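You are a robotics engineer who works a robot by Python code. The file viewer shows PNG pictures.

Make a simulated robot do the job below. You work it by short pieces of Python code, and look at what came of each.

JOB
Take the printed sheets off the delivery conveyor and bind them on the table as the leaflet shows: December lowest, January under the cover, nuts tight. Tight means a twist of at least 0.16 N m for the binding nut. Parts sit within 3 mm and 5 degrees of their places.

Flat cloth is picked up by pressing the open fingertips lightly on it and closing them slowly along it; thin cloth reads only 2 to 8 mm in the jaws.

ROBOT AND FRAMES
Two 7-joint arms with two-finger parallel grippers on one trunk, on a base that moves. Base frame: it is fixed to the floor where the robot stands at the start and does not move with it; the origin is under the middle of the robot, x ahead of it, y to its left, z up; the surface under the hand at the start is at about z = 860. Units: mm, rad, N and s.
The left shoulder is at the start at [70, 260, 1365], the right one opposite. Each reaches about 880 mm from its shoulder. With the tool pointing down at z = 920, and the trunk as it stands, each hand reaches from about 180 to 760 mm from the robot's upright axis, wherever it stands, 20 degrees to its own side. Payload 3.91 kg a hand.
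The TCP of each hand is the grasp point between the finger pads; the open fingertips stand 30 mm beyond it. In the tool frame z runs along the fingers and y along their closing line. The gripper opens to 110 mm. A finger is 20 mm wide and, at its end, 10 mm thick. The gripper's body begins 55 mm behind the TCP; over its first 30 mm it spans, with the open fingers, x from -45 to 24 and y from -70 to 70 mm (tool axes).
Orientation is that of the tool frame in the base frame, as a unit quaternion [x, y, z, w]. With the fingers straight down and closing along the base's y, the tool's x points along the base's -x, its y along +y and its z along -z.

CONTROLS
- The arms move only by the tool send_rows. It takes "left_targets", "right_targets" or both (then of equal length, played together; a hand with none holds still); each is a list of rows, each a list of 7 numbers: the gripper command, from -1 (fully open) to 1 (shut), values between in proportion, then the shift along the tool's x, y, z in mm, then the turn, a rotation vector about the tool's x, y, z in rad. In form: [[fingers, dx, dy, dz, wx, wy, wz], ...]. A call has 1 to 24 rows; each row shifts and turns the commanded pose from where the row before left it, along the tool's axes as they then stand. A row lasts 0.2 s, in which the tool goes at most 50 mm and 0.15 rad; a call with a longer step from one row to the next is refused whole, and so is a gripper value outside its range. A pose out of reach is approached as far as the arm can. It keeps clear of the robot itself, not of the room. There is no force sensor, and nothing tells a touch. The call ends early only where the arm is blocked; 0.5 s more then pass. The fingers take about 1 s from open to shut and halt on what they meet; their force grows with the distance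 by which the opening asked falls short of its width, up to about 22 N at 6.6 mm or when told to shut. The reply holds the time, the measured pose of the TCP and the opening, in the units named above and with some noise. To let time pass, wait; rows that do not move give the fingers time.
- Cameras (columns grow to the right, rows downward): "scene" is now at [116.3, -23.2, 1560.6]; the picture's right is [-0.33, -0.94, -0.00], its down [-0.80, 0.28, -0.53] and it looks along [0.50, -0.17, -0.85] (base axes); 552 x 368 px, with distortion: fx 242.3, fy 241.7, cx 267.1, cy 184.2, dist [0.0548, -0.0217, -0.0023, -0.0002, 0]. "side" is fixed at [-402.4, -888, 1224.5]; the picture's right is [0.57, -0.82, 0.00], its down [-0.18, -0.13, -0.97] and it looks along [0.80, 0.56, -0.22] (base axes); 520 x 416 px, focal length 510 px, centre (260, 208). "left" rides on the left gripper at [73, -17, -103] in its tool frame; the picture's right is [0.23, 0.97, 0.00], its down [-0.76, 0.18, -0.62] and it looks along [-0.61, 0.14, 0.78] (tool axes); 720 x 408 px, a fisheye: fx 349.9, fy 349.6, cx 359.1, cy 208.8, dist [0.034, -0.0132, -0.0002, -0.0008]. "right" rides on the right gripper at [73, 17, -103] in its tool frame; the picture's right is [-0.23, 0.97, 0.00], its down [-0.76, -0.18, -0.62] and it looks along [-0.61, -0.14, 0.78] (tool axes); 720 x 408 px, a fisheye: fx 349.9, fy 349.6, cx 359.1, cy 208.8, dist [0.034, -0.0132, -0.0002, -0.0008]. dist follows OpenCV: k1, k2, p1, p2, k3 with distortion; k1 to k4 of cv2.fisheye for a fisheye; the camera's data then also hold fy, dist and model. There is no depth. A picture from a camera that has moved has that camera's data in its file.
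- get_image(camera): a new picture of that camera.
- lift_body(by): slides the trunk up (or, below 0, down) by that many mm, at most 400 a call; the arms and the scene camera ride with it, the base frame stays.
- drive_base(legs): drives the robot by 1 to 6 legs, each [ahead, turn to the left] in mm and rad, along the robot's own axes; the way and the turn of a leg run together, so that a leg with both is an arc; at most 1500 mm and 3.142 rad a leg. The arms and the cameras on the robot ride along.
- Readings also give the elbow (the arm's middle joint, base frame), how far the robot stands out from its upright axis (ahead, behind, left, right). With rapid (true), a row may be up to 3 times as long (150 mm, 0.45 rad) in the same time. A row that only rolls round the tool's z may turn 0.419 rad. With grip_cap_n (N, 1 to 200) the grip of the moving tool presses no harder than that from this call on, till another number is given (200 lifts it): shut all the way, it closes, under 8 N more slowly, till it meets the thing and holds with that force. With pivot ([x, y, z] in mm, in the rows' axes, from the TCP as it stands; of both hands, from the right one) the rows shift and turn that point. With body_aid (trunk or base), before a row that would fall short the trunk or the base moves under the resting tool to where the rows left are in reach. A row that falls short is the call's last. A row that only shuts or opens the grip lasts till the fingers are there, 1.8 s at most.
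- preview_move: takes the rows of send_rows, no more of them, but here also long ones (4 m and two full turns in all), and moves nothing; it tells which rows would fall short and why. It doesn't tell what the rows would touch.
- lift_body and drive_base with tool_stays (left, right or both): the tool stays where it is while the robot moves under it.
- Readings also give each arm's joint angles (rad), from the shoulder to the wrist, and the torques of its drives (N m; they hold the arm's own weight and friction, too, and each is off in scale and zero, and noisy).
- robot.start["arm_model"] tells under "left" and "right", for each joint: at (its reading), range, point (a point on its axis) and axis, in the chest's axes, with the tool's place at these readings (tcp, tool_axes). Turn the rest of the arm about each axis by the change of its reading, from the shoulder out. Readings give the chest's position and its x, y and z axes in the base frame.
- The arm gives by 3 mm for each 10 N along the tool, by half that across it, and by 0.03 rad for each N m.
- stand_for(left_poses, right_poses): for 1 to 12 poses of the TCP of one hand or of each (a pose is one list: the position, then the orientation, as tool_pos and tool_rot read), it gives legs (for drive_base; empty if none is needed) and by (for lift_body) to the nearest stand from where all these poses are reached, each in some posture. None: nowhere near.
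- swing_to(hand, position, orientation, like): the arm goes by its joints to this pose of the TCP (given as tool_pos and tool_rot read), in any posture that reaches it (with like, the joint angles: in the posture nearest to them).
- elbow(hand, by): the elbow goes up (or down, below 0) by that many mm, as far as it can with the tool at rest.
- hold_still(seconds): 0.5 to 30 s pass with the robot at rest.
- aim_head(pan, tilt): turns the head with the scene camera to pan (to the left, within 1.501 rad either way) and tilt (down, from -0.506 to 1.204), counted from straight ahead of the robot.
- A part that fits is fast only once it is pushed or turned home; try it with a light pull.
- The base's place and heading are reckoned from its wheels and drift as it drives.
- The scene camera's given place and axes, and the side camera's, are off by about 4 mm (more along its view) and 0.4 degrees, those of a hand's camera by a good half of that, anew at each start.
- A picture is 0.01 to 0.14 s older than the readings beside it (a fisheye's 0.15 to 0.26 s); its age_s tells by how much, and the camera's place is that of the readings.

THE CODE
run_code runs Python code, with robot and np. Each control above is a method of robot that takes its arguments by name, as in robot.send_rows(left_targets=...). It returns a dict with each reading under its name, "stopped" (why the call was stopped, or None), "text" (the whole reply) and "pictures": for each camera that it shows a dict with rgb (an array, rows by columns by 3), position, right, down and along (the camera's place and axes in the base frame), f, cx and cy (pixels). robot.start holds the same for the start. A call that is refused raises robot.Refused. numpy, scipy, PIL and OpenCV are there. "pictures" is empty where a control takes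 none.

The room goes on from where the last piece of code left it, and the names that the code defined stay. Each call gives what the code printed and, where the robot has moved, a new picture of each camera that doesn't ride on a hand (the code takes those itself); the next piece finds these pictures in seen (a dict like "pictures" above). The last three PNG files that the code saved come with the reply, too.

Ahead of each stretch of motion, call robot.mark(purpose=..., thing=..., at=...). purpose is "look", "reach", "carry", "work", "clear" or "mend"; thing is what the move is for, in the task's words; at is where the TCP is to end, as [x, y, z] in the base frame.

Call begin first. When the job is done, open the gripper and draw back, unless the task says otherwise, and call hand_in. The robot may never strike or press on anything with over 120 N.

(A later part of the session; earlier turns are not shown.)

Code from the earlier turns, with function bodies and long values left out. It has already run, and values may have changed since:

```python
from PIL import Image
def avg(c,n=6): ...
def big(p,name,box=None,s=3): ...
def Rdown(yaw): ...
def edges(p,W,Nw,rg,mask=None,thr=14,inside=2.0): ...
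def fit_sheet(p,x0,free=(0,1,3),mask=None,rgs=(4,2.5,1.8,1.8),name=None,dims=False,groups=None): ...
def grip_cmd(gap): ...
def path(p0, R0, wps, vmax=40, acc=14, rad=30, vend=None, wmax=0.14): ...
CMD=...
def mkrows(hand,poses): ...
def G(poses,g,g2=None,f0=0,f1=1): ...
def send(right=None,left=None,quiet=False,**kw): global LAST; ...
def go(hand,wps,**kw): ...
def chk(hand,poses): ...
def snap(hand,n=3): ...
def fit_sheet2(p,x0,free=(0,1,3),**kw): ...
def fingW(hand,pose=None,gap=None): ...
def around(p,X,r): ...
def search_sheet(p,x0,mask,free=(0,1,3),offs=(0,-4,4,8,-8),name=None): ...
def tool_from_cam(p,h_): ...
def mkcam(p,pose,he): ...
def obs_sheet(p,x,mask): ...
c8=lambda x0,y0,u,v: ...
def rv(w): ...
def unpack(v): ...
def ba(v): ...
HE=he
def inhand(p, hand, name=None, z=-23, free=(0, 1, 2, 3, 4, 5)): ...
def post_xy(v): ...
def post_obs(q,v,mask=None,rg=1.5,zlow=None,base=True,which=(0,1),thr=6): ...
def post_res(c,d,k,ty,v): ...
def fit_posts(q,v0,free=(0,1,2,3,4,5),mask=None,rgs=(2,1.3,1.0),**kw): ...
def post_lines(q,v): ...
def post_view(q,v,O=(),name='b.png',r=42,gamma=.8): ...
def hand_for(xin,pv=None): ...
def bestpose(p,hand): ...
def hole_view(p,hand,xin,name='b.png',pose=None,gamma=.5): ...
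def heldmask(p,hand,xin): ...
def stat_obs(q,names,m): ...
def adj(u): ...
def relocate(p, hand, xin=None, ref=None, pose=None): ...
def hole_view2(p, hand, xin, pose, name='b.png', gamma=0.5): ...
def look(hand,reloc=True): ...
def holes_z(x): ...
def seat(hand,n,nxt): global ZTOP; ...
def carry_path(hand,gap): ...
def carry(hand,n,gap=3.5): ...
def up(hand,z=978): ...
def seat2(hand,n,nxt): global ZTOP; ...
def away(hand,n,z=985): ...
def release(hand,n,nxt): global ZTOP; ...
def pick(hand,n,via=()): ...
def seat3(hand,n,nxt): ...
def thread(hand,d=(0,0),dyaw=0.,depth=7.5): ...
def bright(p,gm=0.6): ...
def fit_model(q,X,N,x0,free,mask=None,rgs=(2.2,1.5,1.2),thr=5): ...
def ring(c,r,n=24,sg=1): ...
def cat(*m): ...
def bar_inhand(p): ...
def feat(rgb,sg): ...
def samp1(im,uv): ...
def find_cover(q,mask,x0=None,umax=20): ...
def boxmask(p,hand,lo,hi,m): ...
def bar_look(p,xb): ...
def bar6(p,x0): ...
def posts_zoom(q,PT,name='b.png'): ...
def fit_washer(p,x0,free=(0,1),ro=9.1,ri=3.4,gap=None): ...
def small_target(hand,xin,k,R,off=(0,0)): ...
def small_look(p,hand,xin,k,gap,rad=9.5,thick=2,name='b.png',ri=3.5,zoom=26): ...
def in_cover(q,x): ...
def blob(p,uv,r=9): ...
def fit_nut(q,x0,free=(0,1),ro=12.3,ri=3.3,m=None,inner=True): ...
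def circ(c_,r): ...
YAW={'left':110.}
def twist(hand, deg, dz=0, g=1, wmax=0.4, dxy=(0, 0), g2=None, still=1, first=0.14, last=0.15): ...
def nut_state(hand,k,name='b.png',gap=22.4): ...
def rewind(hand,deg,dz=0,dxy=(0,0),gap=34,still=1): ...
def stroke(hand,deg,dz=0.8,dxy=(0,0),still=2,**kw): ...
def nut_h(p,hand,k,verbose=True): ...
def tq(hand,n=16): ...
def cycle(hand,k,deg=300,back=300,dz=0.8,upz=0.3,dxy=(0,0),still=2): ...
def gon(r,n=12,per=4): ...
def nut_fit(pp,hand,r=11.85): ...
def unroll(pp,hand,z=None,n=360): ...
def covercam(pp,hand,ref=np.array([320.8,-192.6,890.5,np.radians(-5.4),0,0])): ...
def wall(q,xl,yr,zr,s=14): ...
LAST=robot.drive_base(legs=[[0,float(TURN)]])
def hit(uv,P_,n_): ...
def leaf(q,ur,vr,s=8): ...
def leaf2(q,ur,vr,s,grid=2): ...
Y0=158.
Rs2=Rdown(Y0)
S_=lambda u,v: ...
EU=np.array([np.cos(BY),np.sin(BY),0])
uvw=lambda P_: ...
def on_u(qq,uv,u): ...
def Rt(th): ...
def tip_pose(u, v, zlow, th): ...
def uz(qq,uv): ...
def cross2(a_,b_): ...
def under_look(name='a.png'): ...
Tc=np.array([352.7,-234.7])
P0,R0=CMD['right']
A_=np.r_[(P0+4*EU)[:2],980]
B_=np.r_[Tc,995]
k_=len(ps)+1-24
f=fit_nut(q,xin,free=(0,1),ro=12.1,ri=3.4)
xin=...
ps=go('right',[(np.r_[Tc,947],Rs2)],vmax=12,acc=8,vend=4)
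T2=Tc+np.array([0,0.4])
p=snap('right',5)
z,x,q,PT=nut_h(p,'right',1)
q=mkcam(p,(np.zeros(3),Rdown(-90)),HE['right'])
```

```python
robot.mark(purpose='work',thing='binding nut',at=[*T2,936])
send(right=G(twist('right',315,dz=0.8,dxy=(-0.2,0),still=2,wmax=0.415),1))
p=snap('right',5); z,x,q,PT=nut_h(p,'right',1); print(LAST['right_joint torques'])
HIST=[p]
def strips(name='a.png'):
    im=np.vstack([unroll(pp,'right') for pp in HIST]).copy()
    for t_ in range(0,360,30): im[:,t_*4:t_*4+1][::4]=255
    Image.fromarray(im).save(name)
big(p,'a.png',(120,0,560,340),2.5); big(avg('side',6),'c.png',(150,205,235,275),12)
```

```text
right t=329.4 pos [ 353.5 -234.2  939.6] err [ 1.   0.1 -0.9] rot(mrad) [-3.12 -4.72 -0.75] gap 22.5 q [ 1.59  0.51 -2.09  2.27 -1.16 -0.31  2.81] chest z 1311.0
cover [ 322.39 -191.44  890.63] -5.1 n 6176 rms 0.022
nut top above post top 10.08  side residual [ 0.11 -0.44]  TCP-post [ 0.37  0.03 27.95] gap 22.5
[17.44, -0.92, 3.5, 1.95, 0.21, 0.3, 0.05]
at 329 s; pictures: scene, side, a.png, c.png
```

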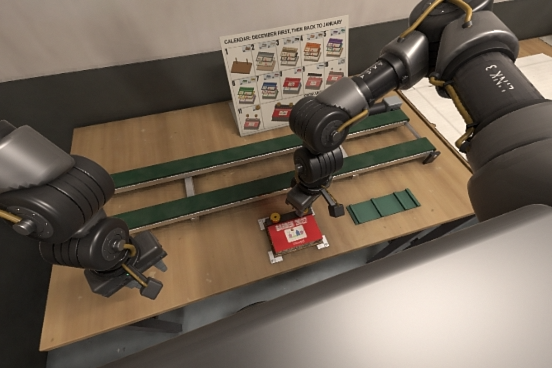

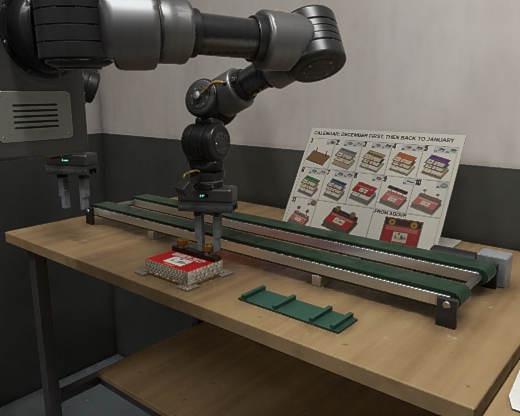

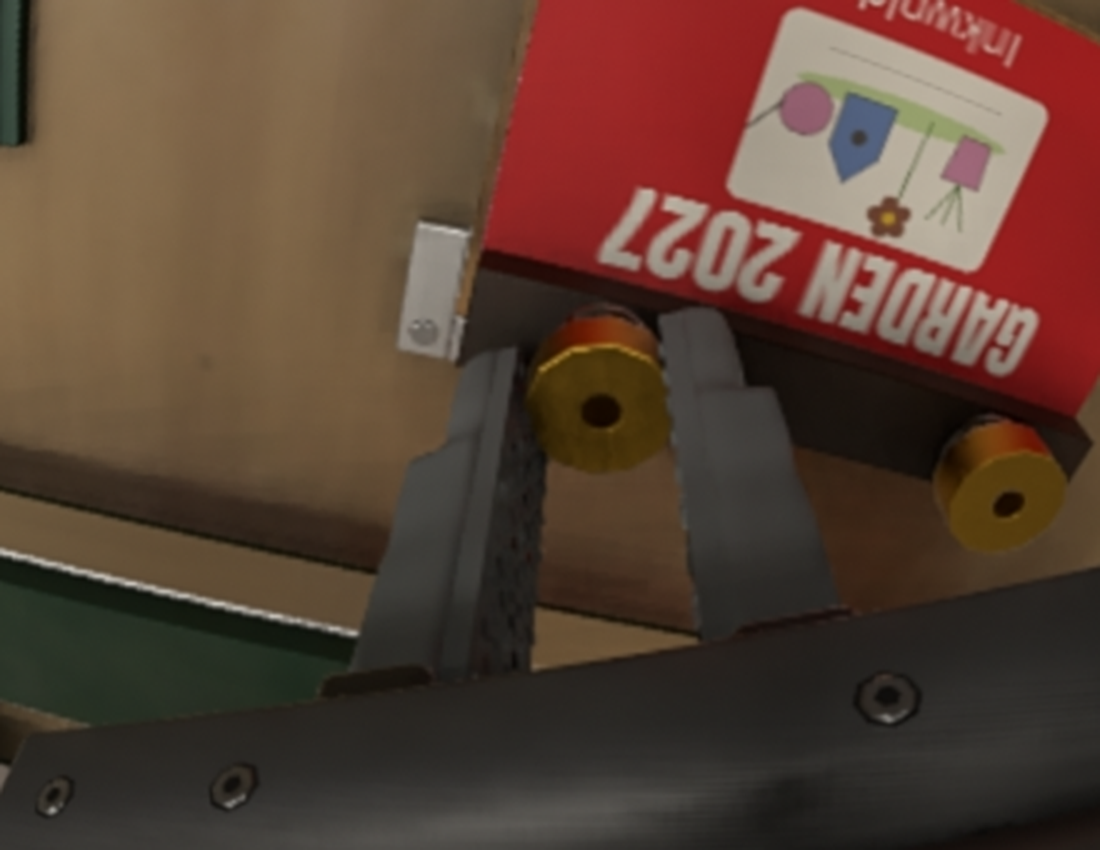

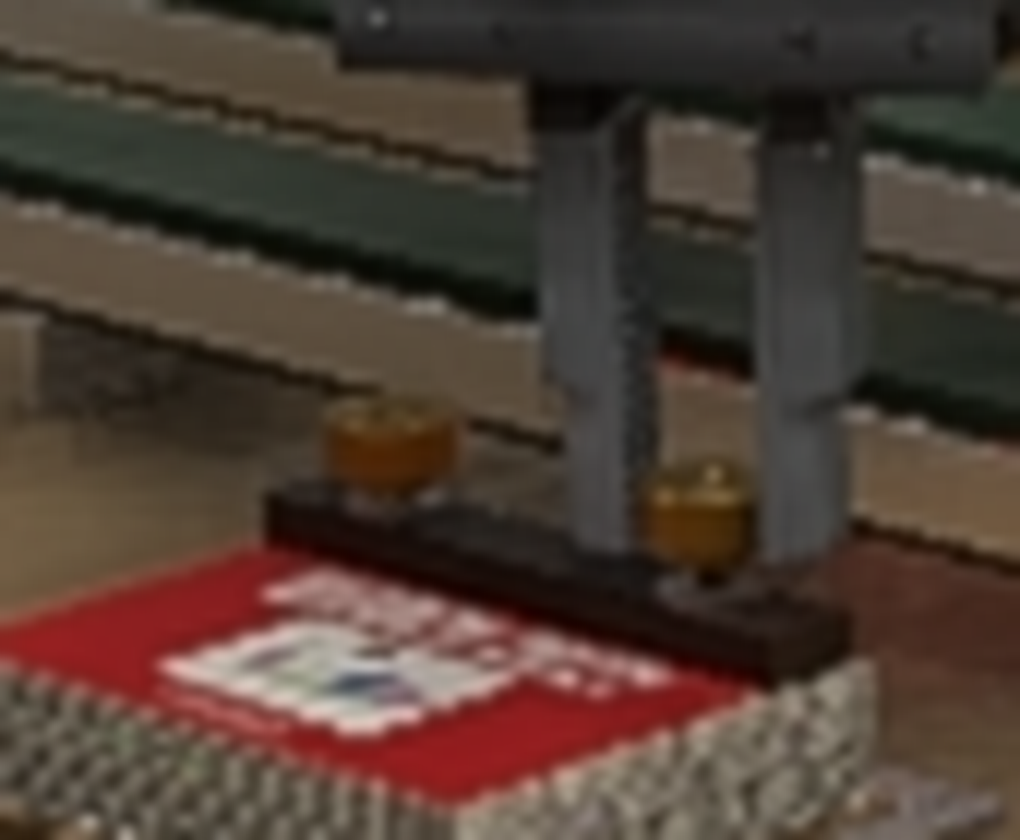

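```python
for i in range(3):
    z,p,q,PT=cycle('right',1,deg=315,back=315,dz=0.8,upz=0.5,dxy=((0.3,0) if i==0 else (0,0))); HIST.append(p)
    if p['gap']>23.2 or p['gap']<21: break
strips(); big(p,'b.png',(120,0,560,340),2.5); big(avg('side',6),'c.png',(150,205,235,275),12)
```

```text
right t=338.0 pos [ 353.1 -235.   937.1] err [ 0.3 -0.7 -3.1] rot(mrad) [-1.56 -2.36  1.21] gap 22.4 q [ 1.57  0.52 -2.08  2.27 -1.17 -0.32  2.8 ] chest z 1312.5
cover [ 321.58 -191.8   891.01] -5.24 n 6209 rms 0.022
nut top above post top 8.90  side residual [ 0.07 -0.34]  TCP-post [ 0.65  0.07 25.86] gap 22.4
   wrist torque open/closed 0.02 0.01
right t=346.3 pos [ 353.2 -234.8  937.3] err [ 0.4 -0.5 -2.6] rot(mrad) [-3.52 -2.76 -2.71] gap 22.7 q [ 1.59  0.52 -2.08  2.29 -1.18 -0.3   2.83] chest z 1304.6
cover [ 321.83 -192.49  890.47] -5.15 n 6192 rms 0.022
nut top above post top 8.03  side residual [ 0.05 -0.27]  TCP-post [ 0.39  0.01 26.58] gap 22.7
   wrist torque open/closed -0.05 0.03
right t=354.4 pos [ 353.3 -234.7  937.8] err [ 0.5 -0.4 -1.8] rot(mrad) [-1.16 -4.32 -2.71] gap 22.4 q [ 1.6   0.51 -2.09  2.29 -1.16 -0.3   2.82] chest z 1305.4
cover [ 322.24 -191.62  890.95] -4.85 n 6205 rms 0.022
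nut top above post top 7.24  side residual [ 0.05 -0.35]  TCP-post [ 0.08 -0.18 26.11] gap 22.4
   wrist torque open/closed 0.05 -0.07
at 354 s; pictures: scene, side, a.png, b.png, c.png
```

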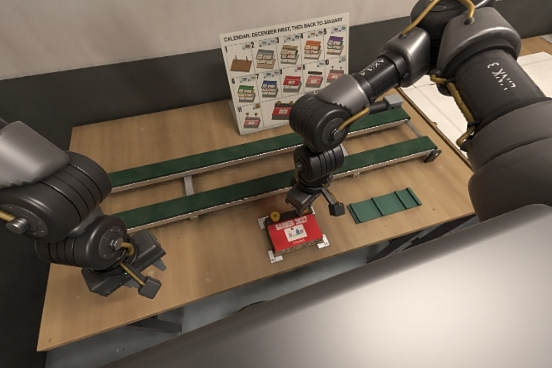

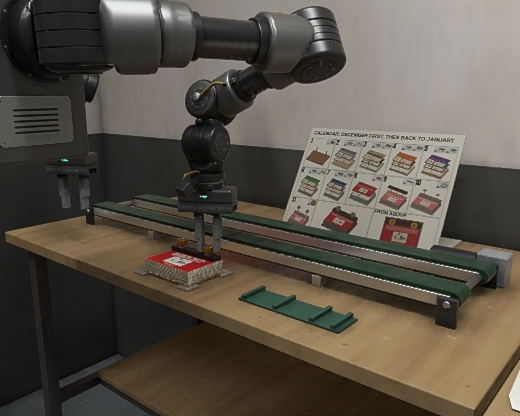

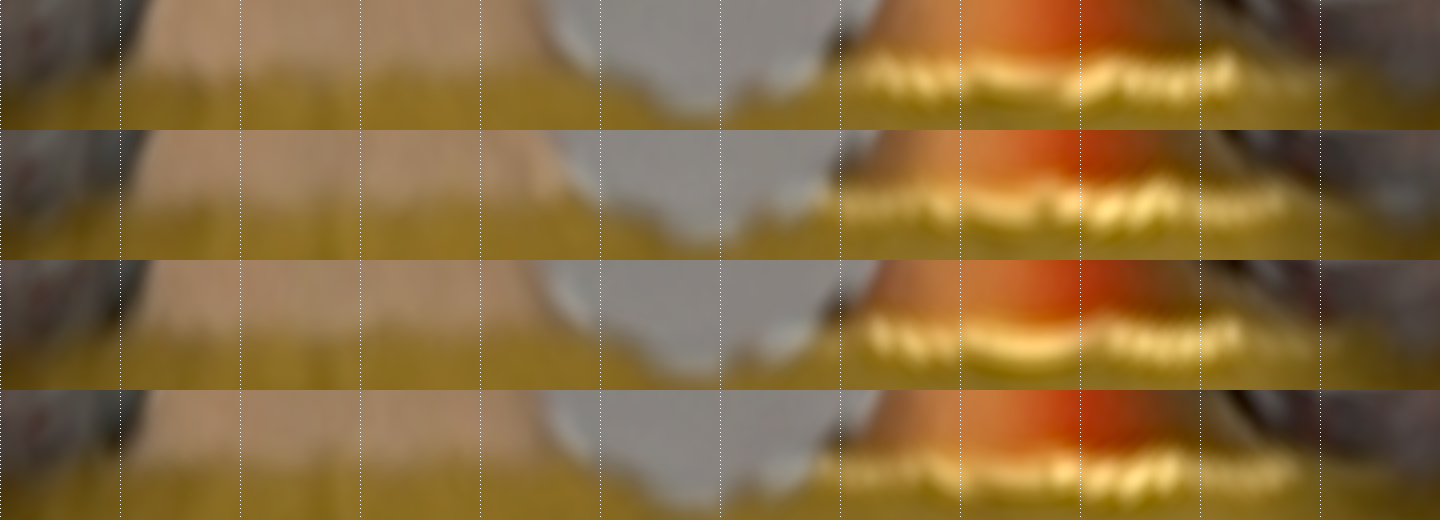

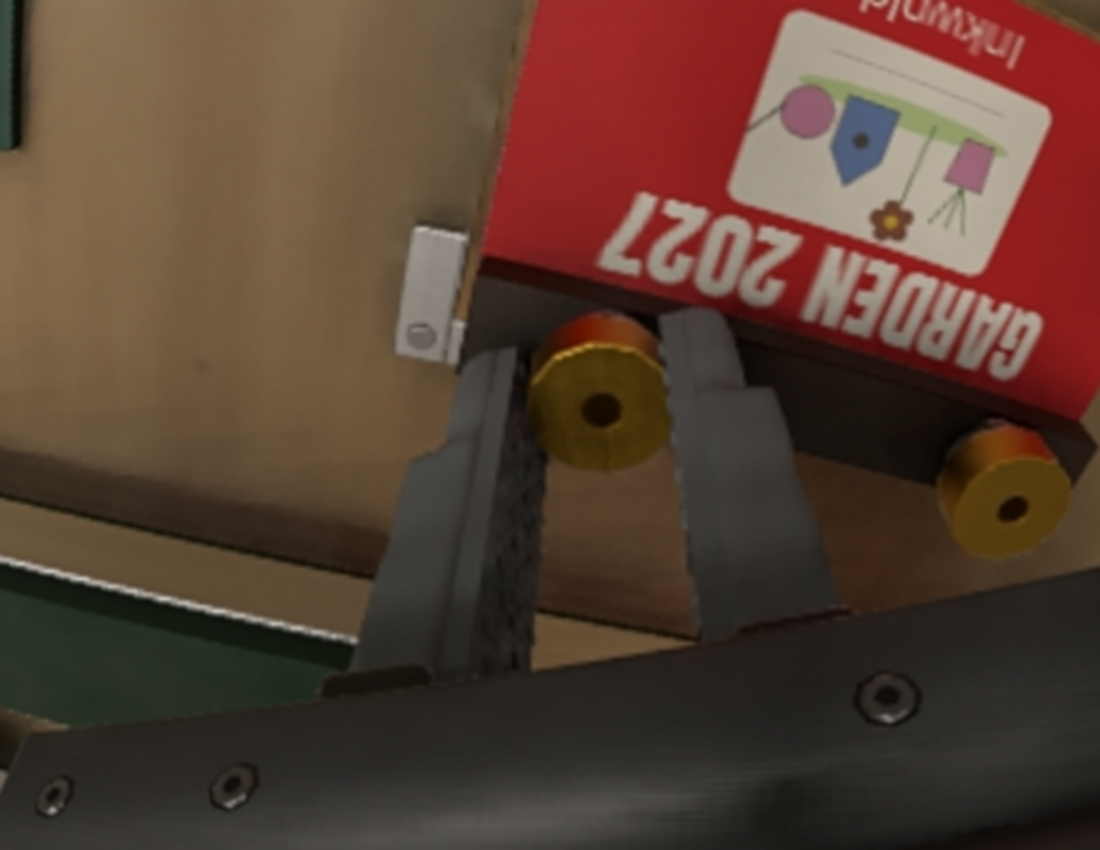

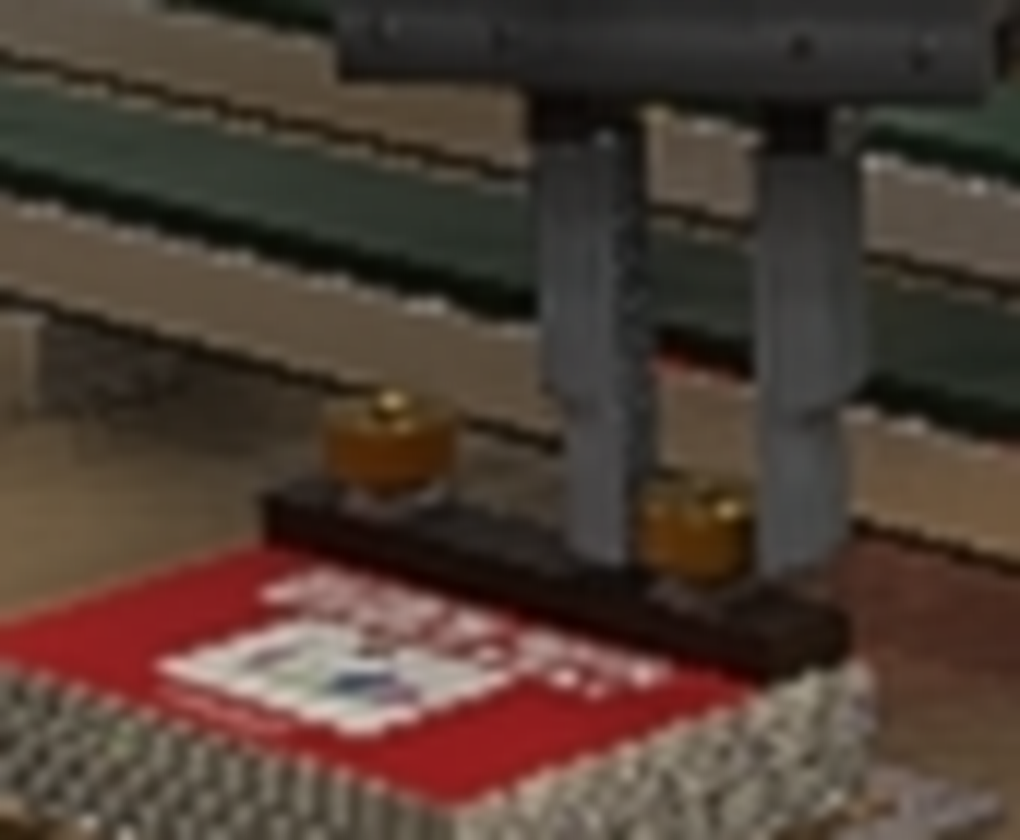

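```python
def other_nut(q,PT,k):
    zs=np.array([4,6,8,10.]); E=np.array([fit_nut(q,np.r_[PT[k]+[0,0,7]+(q['position']-PT[k]-[0,0,7])*(z-7)/(q['position'][2]-PT[k][2]-7),0,0,0],free=(0,1),ro=12.1,ri=3.4)[0][:2]-PT[k][:2] for z in zs])
    A=np.polyfit(zs,E,1); z=-(A[0]@A[1])/(A[0]@A[0]); return round(z,2),np.round(A[0]*z+A[1],2)
print('nut 1',other_nut(q,PT,0))
send(right=rewind('right',315,dz=-0.2,still=1),quiet=True)
send(right=stroke('right',112,dz=0.5,still=0)); print(LAST['right_joint torques'],LAST['right_tool_rot'])
p=snap('right',5); z,x,q,PT=nut_h(p,'right',1); HIST.append(p); strips()
big(p,'b.png',(120,0,560,340),2.5)
```

```text
nut 1 (np.float64(5.77), array([ 0.43, -0.39]))
right t=361.3 pos [ 353.7 -234.9  937.4] err [ 0.9 -0.6 -1.9] rot(mrad) [-2.9  -3.4   2.73] gap 22.5 q [ 1.56  0.51 -2.1   2.25 -1.14 -0.34 -0.76] chest z 1322.6
[20.06, 0.25, 4.01, 1.57, -0.13, -0.01, -0.07] [0.92, 0.392, 0.001, 0.002]
cover [ 321.78 -192.63  890.6 ] -4.69 n 5218 rms 0.051
nut top above post top 6.08  side residual [ 0.15 -0.23]  TCP-post [ 0.59  0.29 26.1 ] gap 22.5
at 361 s; pictures: scene, side, a.png, b.png
```

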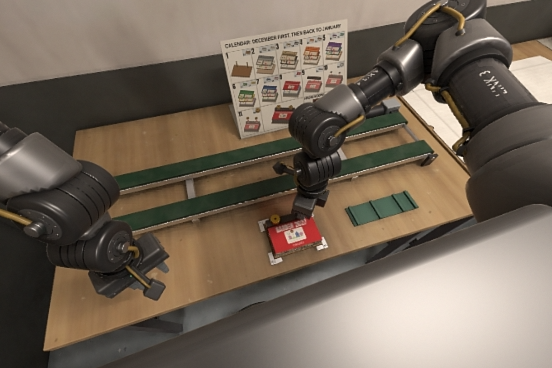

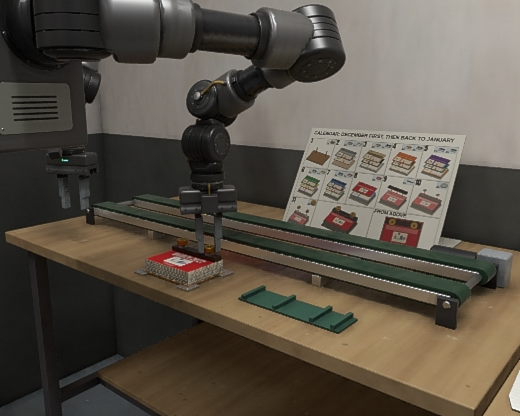

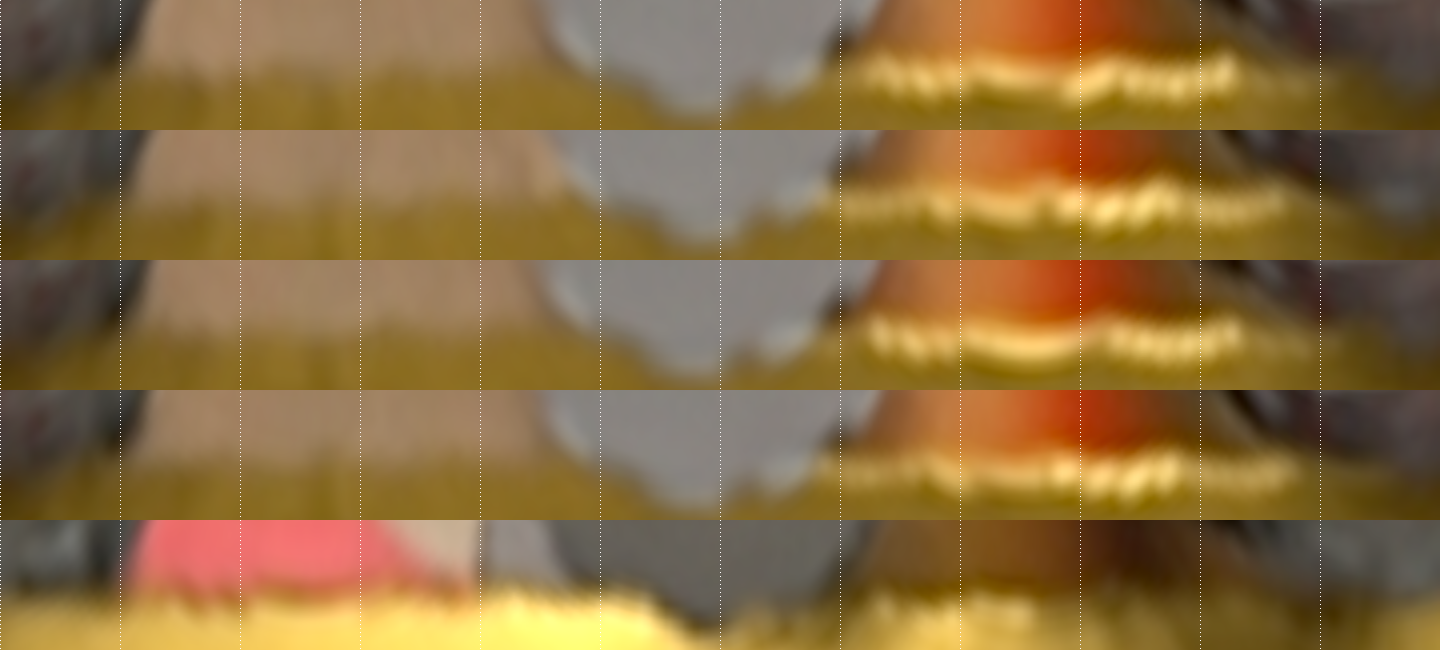

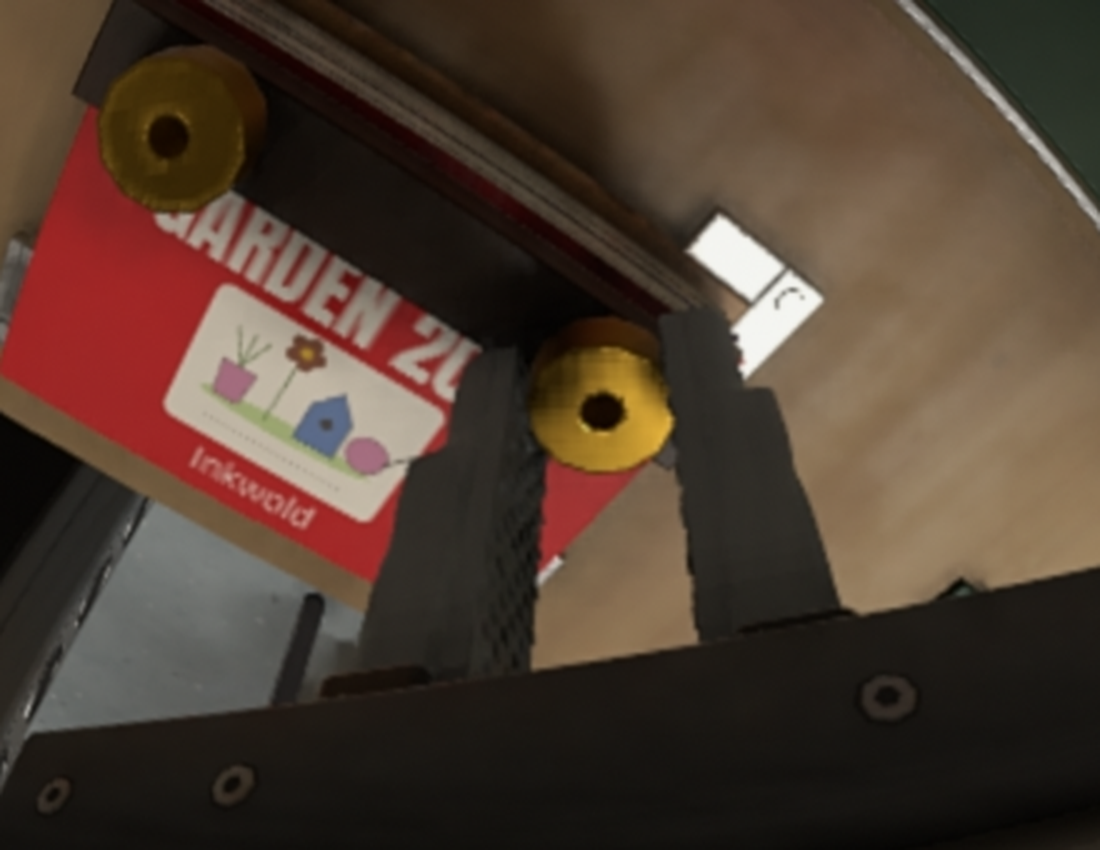

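```python
print('nut 1',other_nut(q,PT,0))
send(right=G(twist('right',100,dz=0.3,still=0,wmax=0.415),1)); print(LAST['right_joint torques'],LAST['right_tool_rot'])
p=snap('right',5); z,x,q,PT=nut_h(p,'right',1); HIST.append(p); strips()
big(p,'b.png',(120,0,560,340),2.5)
```

```text
nut 1 (np.float64(5.45), array([-0.03, -0.05]))
right t=362.9 pos [ 353.4 -236.1  937. ] err [ 0.6 -1.8 -2. ] rot(mrad) [-0.03 -4.47 -1.8 ] gap 22.5 q [ 1.54  0.52 -2.06  2.25 -1.18 -0.34  0.98] chest z 1321.1
[20.13, -0.52, 4.23, 1.75, -0.29, 0.04, 0.04] [0.891, -0.455, 0.002, -0.001]
cover [ 323.11 -192.31  891.13] -6.75 n 1718 rms 0.038
nut top above post top 6.27  side residual [0.49 0.21]  TCP-post [ 0.3  -0.19 25.42] gap 22.5
at 363 s; pictures: scene, side, a.png, b.png
```

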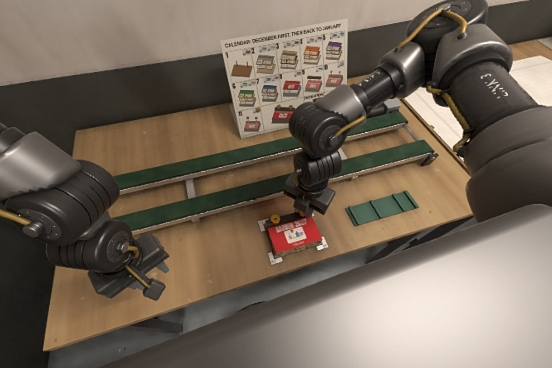

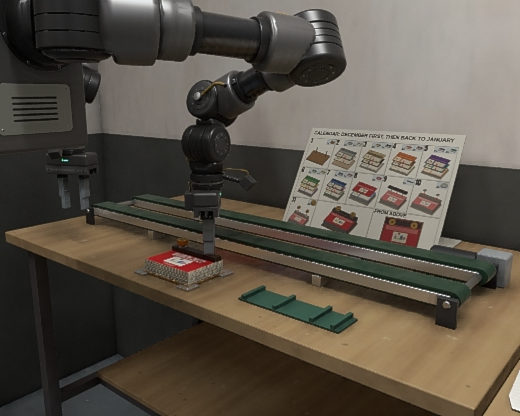

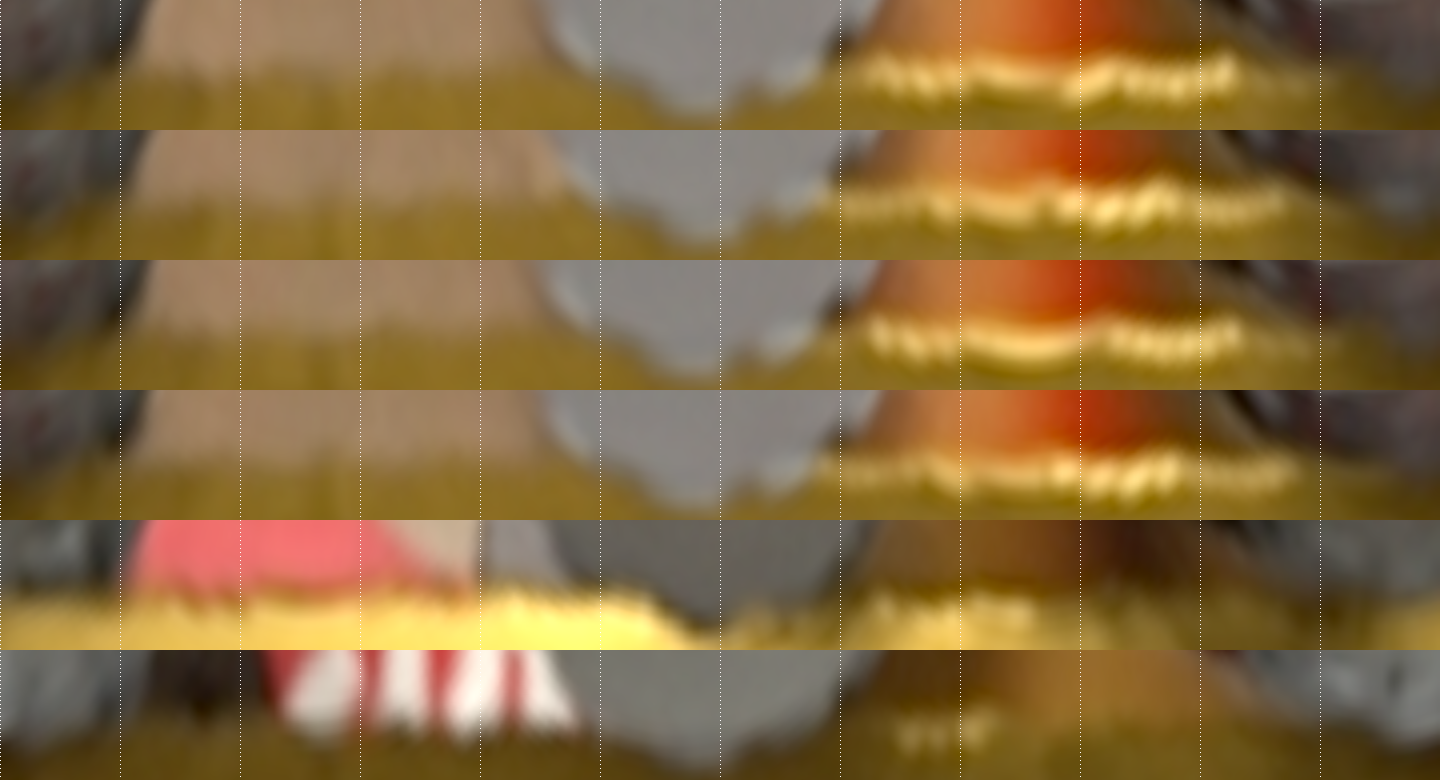

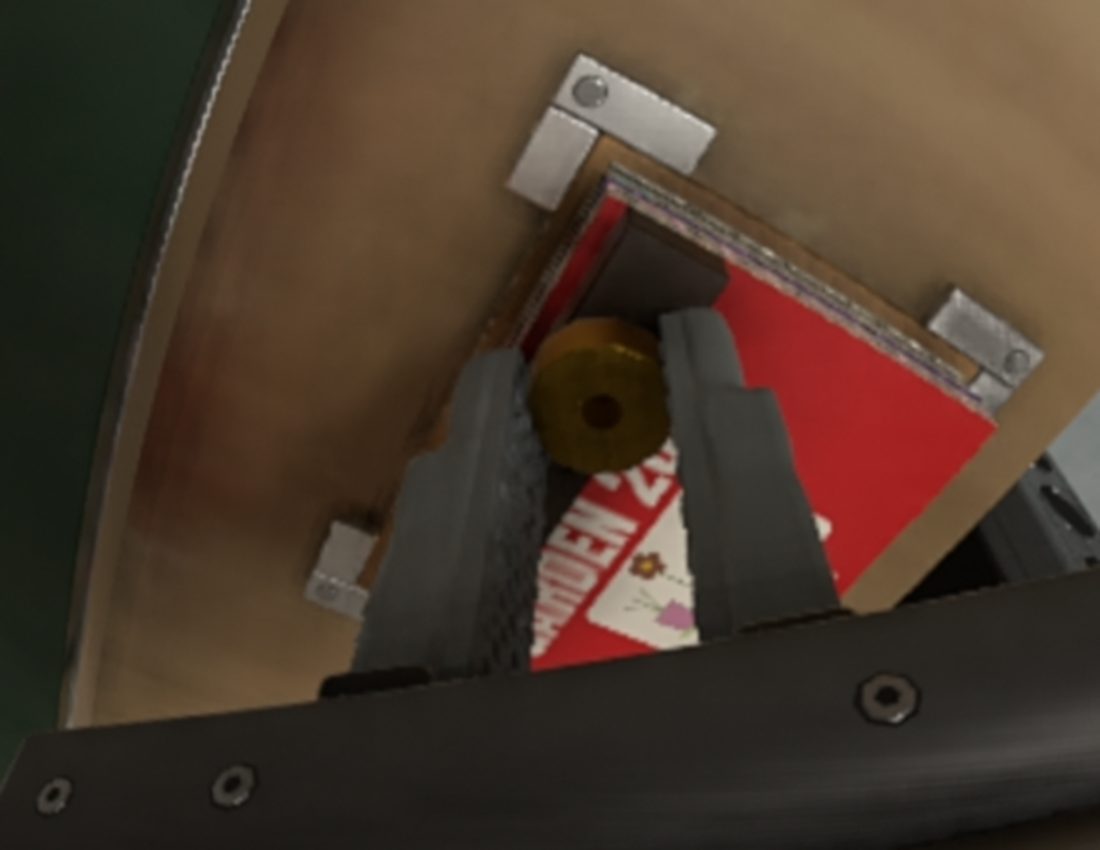

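```python
send(right=G(twist('right',103,dz=0.3,still=1,wmax=0.415),1)); print(LAST['right_joint torques'],LAST['right_tool_rot'])
p=snap('right',5); z,x,q,PT=nut_h(p,'right',1); HIST.append(p); strips(); print('nut 1',other_nut(q,PT,0))
big(p,'b.png',(120,0,560,340),2.5); big(avg('side',6),'c.png',(150,205,235,275),12)
```

```text
right t=364.6 pos [ 352.9 -236.   936.7] err [ 0.1 -1.7 -2. ] rot(mrad) [-1.16 -4.32 -2.71] gap 22.5 q [ 1.49  0.53 -2.04  2.23 -1.2  -0.36  2.76] chest z 1329.4
[20.13, 0.02, 4.03, 1.7, -0.26, 0.06, 0.04] [-0.198, 0.98, -0.001, 0.002]
cover [ 322.48 -192.46  891.29] -5.42 n 6271 rms 0.022
nut top above post top 6.51  side residual [ 0.03 -0.18]  TCP-post [-0.12 -0.14 25.18] gap 22.5
nut 1 (np.float64(5.86), array([ 0.23, -0.2 ]))
at 365 s; pictures: scene, side, a.png, b.png, c.png
```

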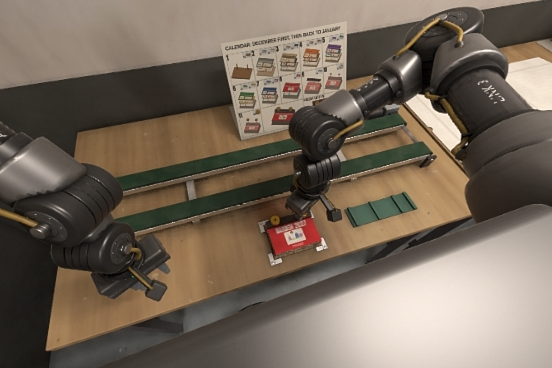

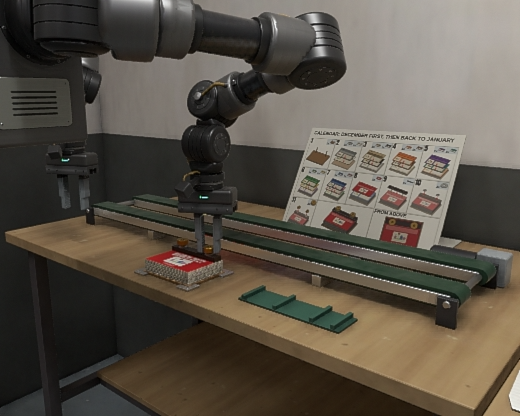

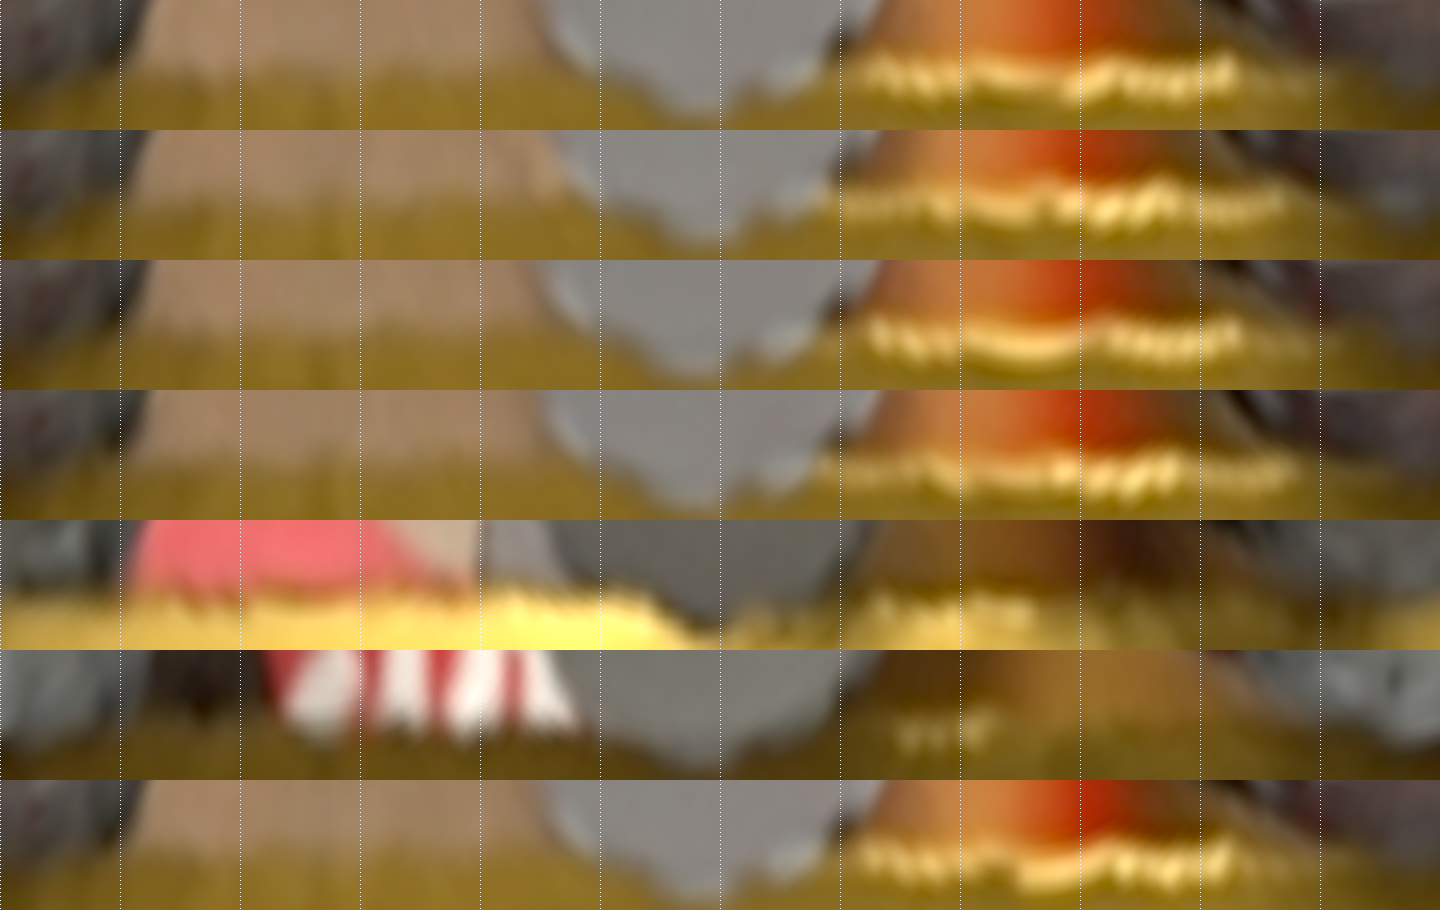

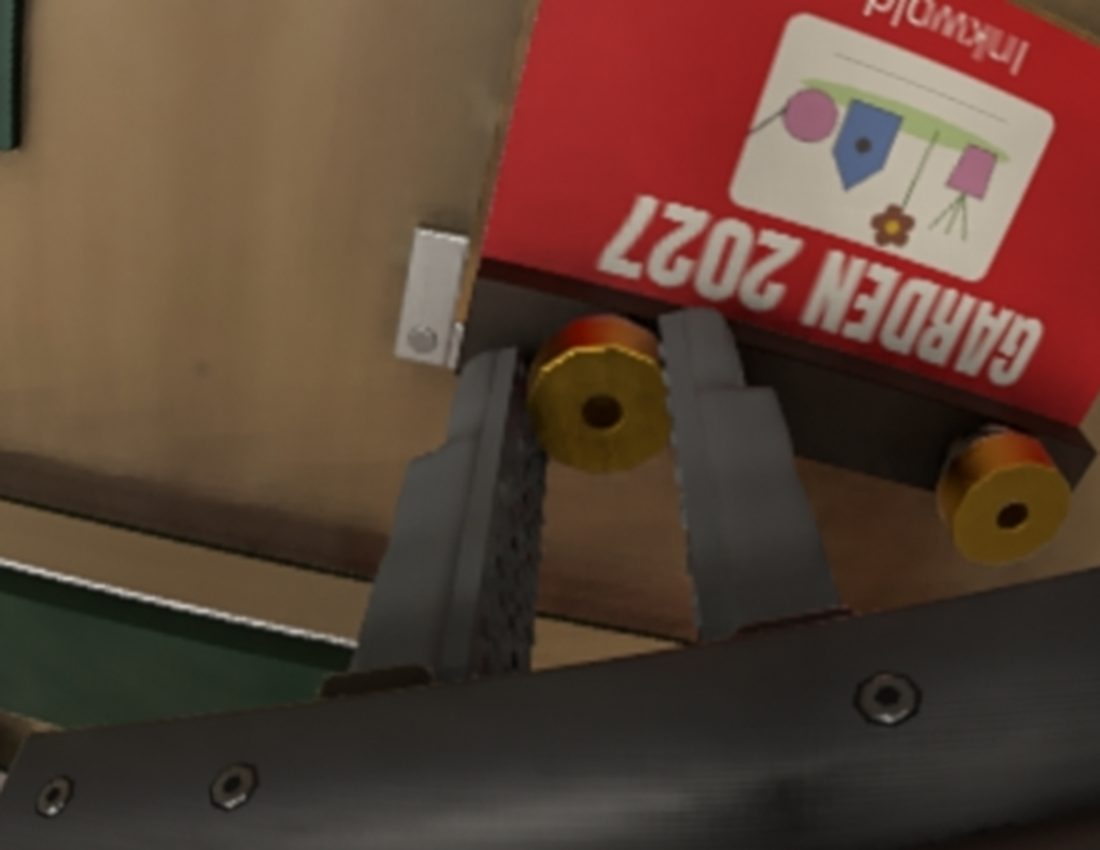

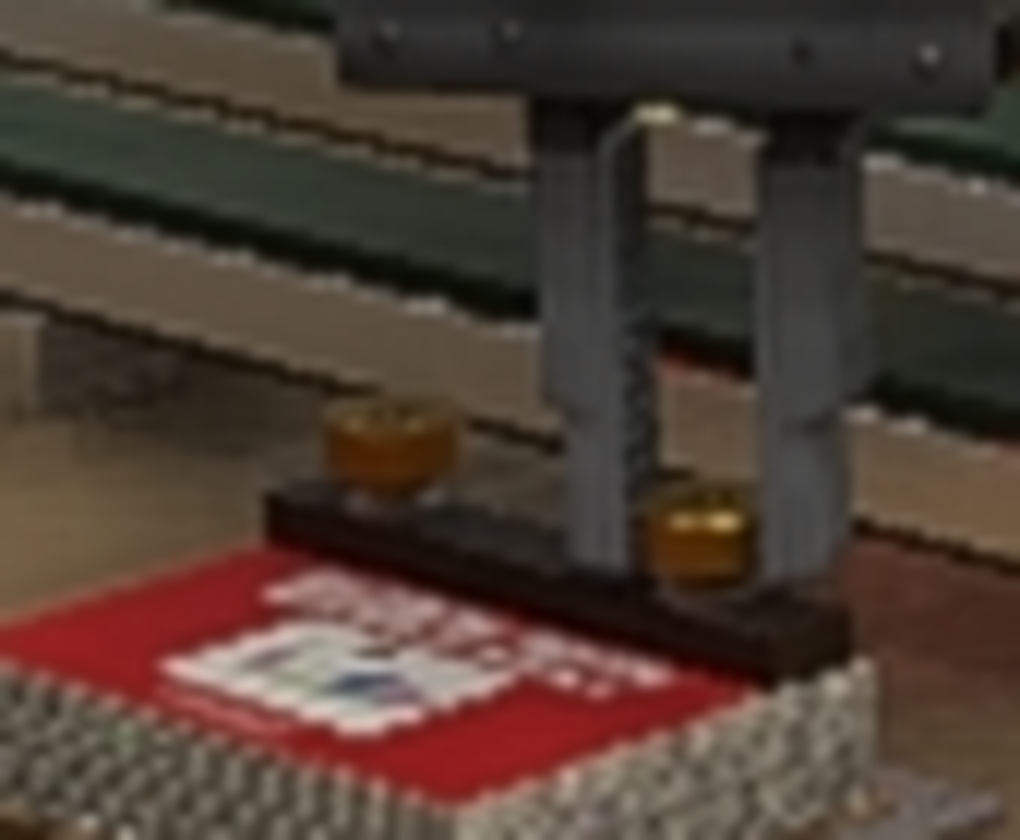

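```python
send(right=rewind('right',315,dz=-0.3,still=1,dxy=(0,0.2)),quiet=True)
for j,(deg) in enumerate((112,100,103)):
    rows_=stroke('right',deg,dz=0.3,still=0) if j==0 else G(twist('right',deg,dz=0.3,still=0,wmax=0.415),1)
    send(right=rows_); print(LAST['right_joint torques'],LAST['right_tool_rot'])
    p=snap('right',5); z,x,q,PT=nut_h(p,'right',1); HIST.append(p)
    if p['gap']>22.85 or abs(LAST['right_joint torques'][6])>0.13: break
HIST=HIST[-6:]; strips(); big(p,'b.png',(120,0,560,340),2.5); big(avg('side',6),'c.png',(150,205,235,275),12)
```

```text
right t=370.9 pos [ 352.  -234.6  937.2] err [-0.8 -0.5 -1.5] rot(mrad) [ 0.    0.   -1.73] gap 22.2 q [ 1.49  0.52 -2.07  2.21 -1.16 -0.37 -0.8 ] chest z 1338.2
[18.98, 1.22, 4.05, 1.54, -0.08, 0.03, 0.0] [0.921, 0.39, 0.0, 0.0]
cover [ 323.37 -190.03  890.25] -8.07 n 5391 rms 0.05
nut top above post top 5.09  side residual [ 0.12 -0.21]  TCP-post [ 0.26 -0.26 25.88] gap 22.2
right t=372.5 pos [ 352.3 -234.1  937. ] err [-0.5  0.  -1.4] rot(mrad) [ 0.91  1.78 -2.71] gap 22.2 q [ 1.46  0.54 -2.03  2.2  -1.2  -0.37  0.94] chest z 1339.0
[20.83, 1.38, 4.29, 1.19, -0.42, -0.17, 0.04] [0.89, -0.455, -0.001, 0.0]
cover [ 322.41 -190.79  891.16] -6.62 n 1717 rms 0.037
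nut top above post top 5.36  side residual [0.34 0.09]  TCP-post [ 0.13  0.25 25.13] gap 22.2
right t=374.1 pos [ 352.  -234.7  936.7] err [-0.8 -0.6 -1.4] rot(mrad) [ 1.56  2.36 -0.75] gap 22.2 q [ 1.43  0.55 -1.98  2.2  -1.24 -0.38  2.73] chest z 1339.4
[18.55, 1.03, 4.26, 1.71, 0.11, 0.08, 0.0] [-0.199, 0.98, 0.001, -0.001]
cover [ 323.95 -189.83  891.12] -9.11 n 6462 rms 0.021
nut top above post top 5.93  side residual [ 0.01 -0.15]  TCP-post [ 0.58  0.07 24.9 ] gap 22.2
at 374 s; pictures: scene, side, a.png, b.png, c.png
```

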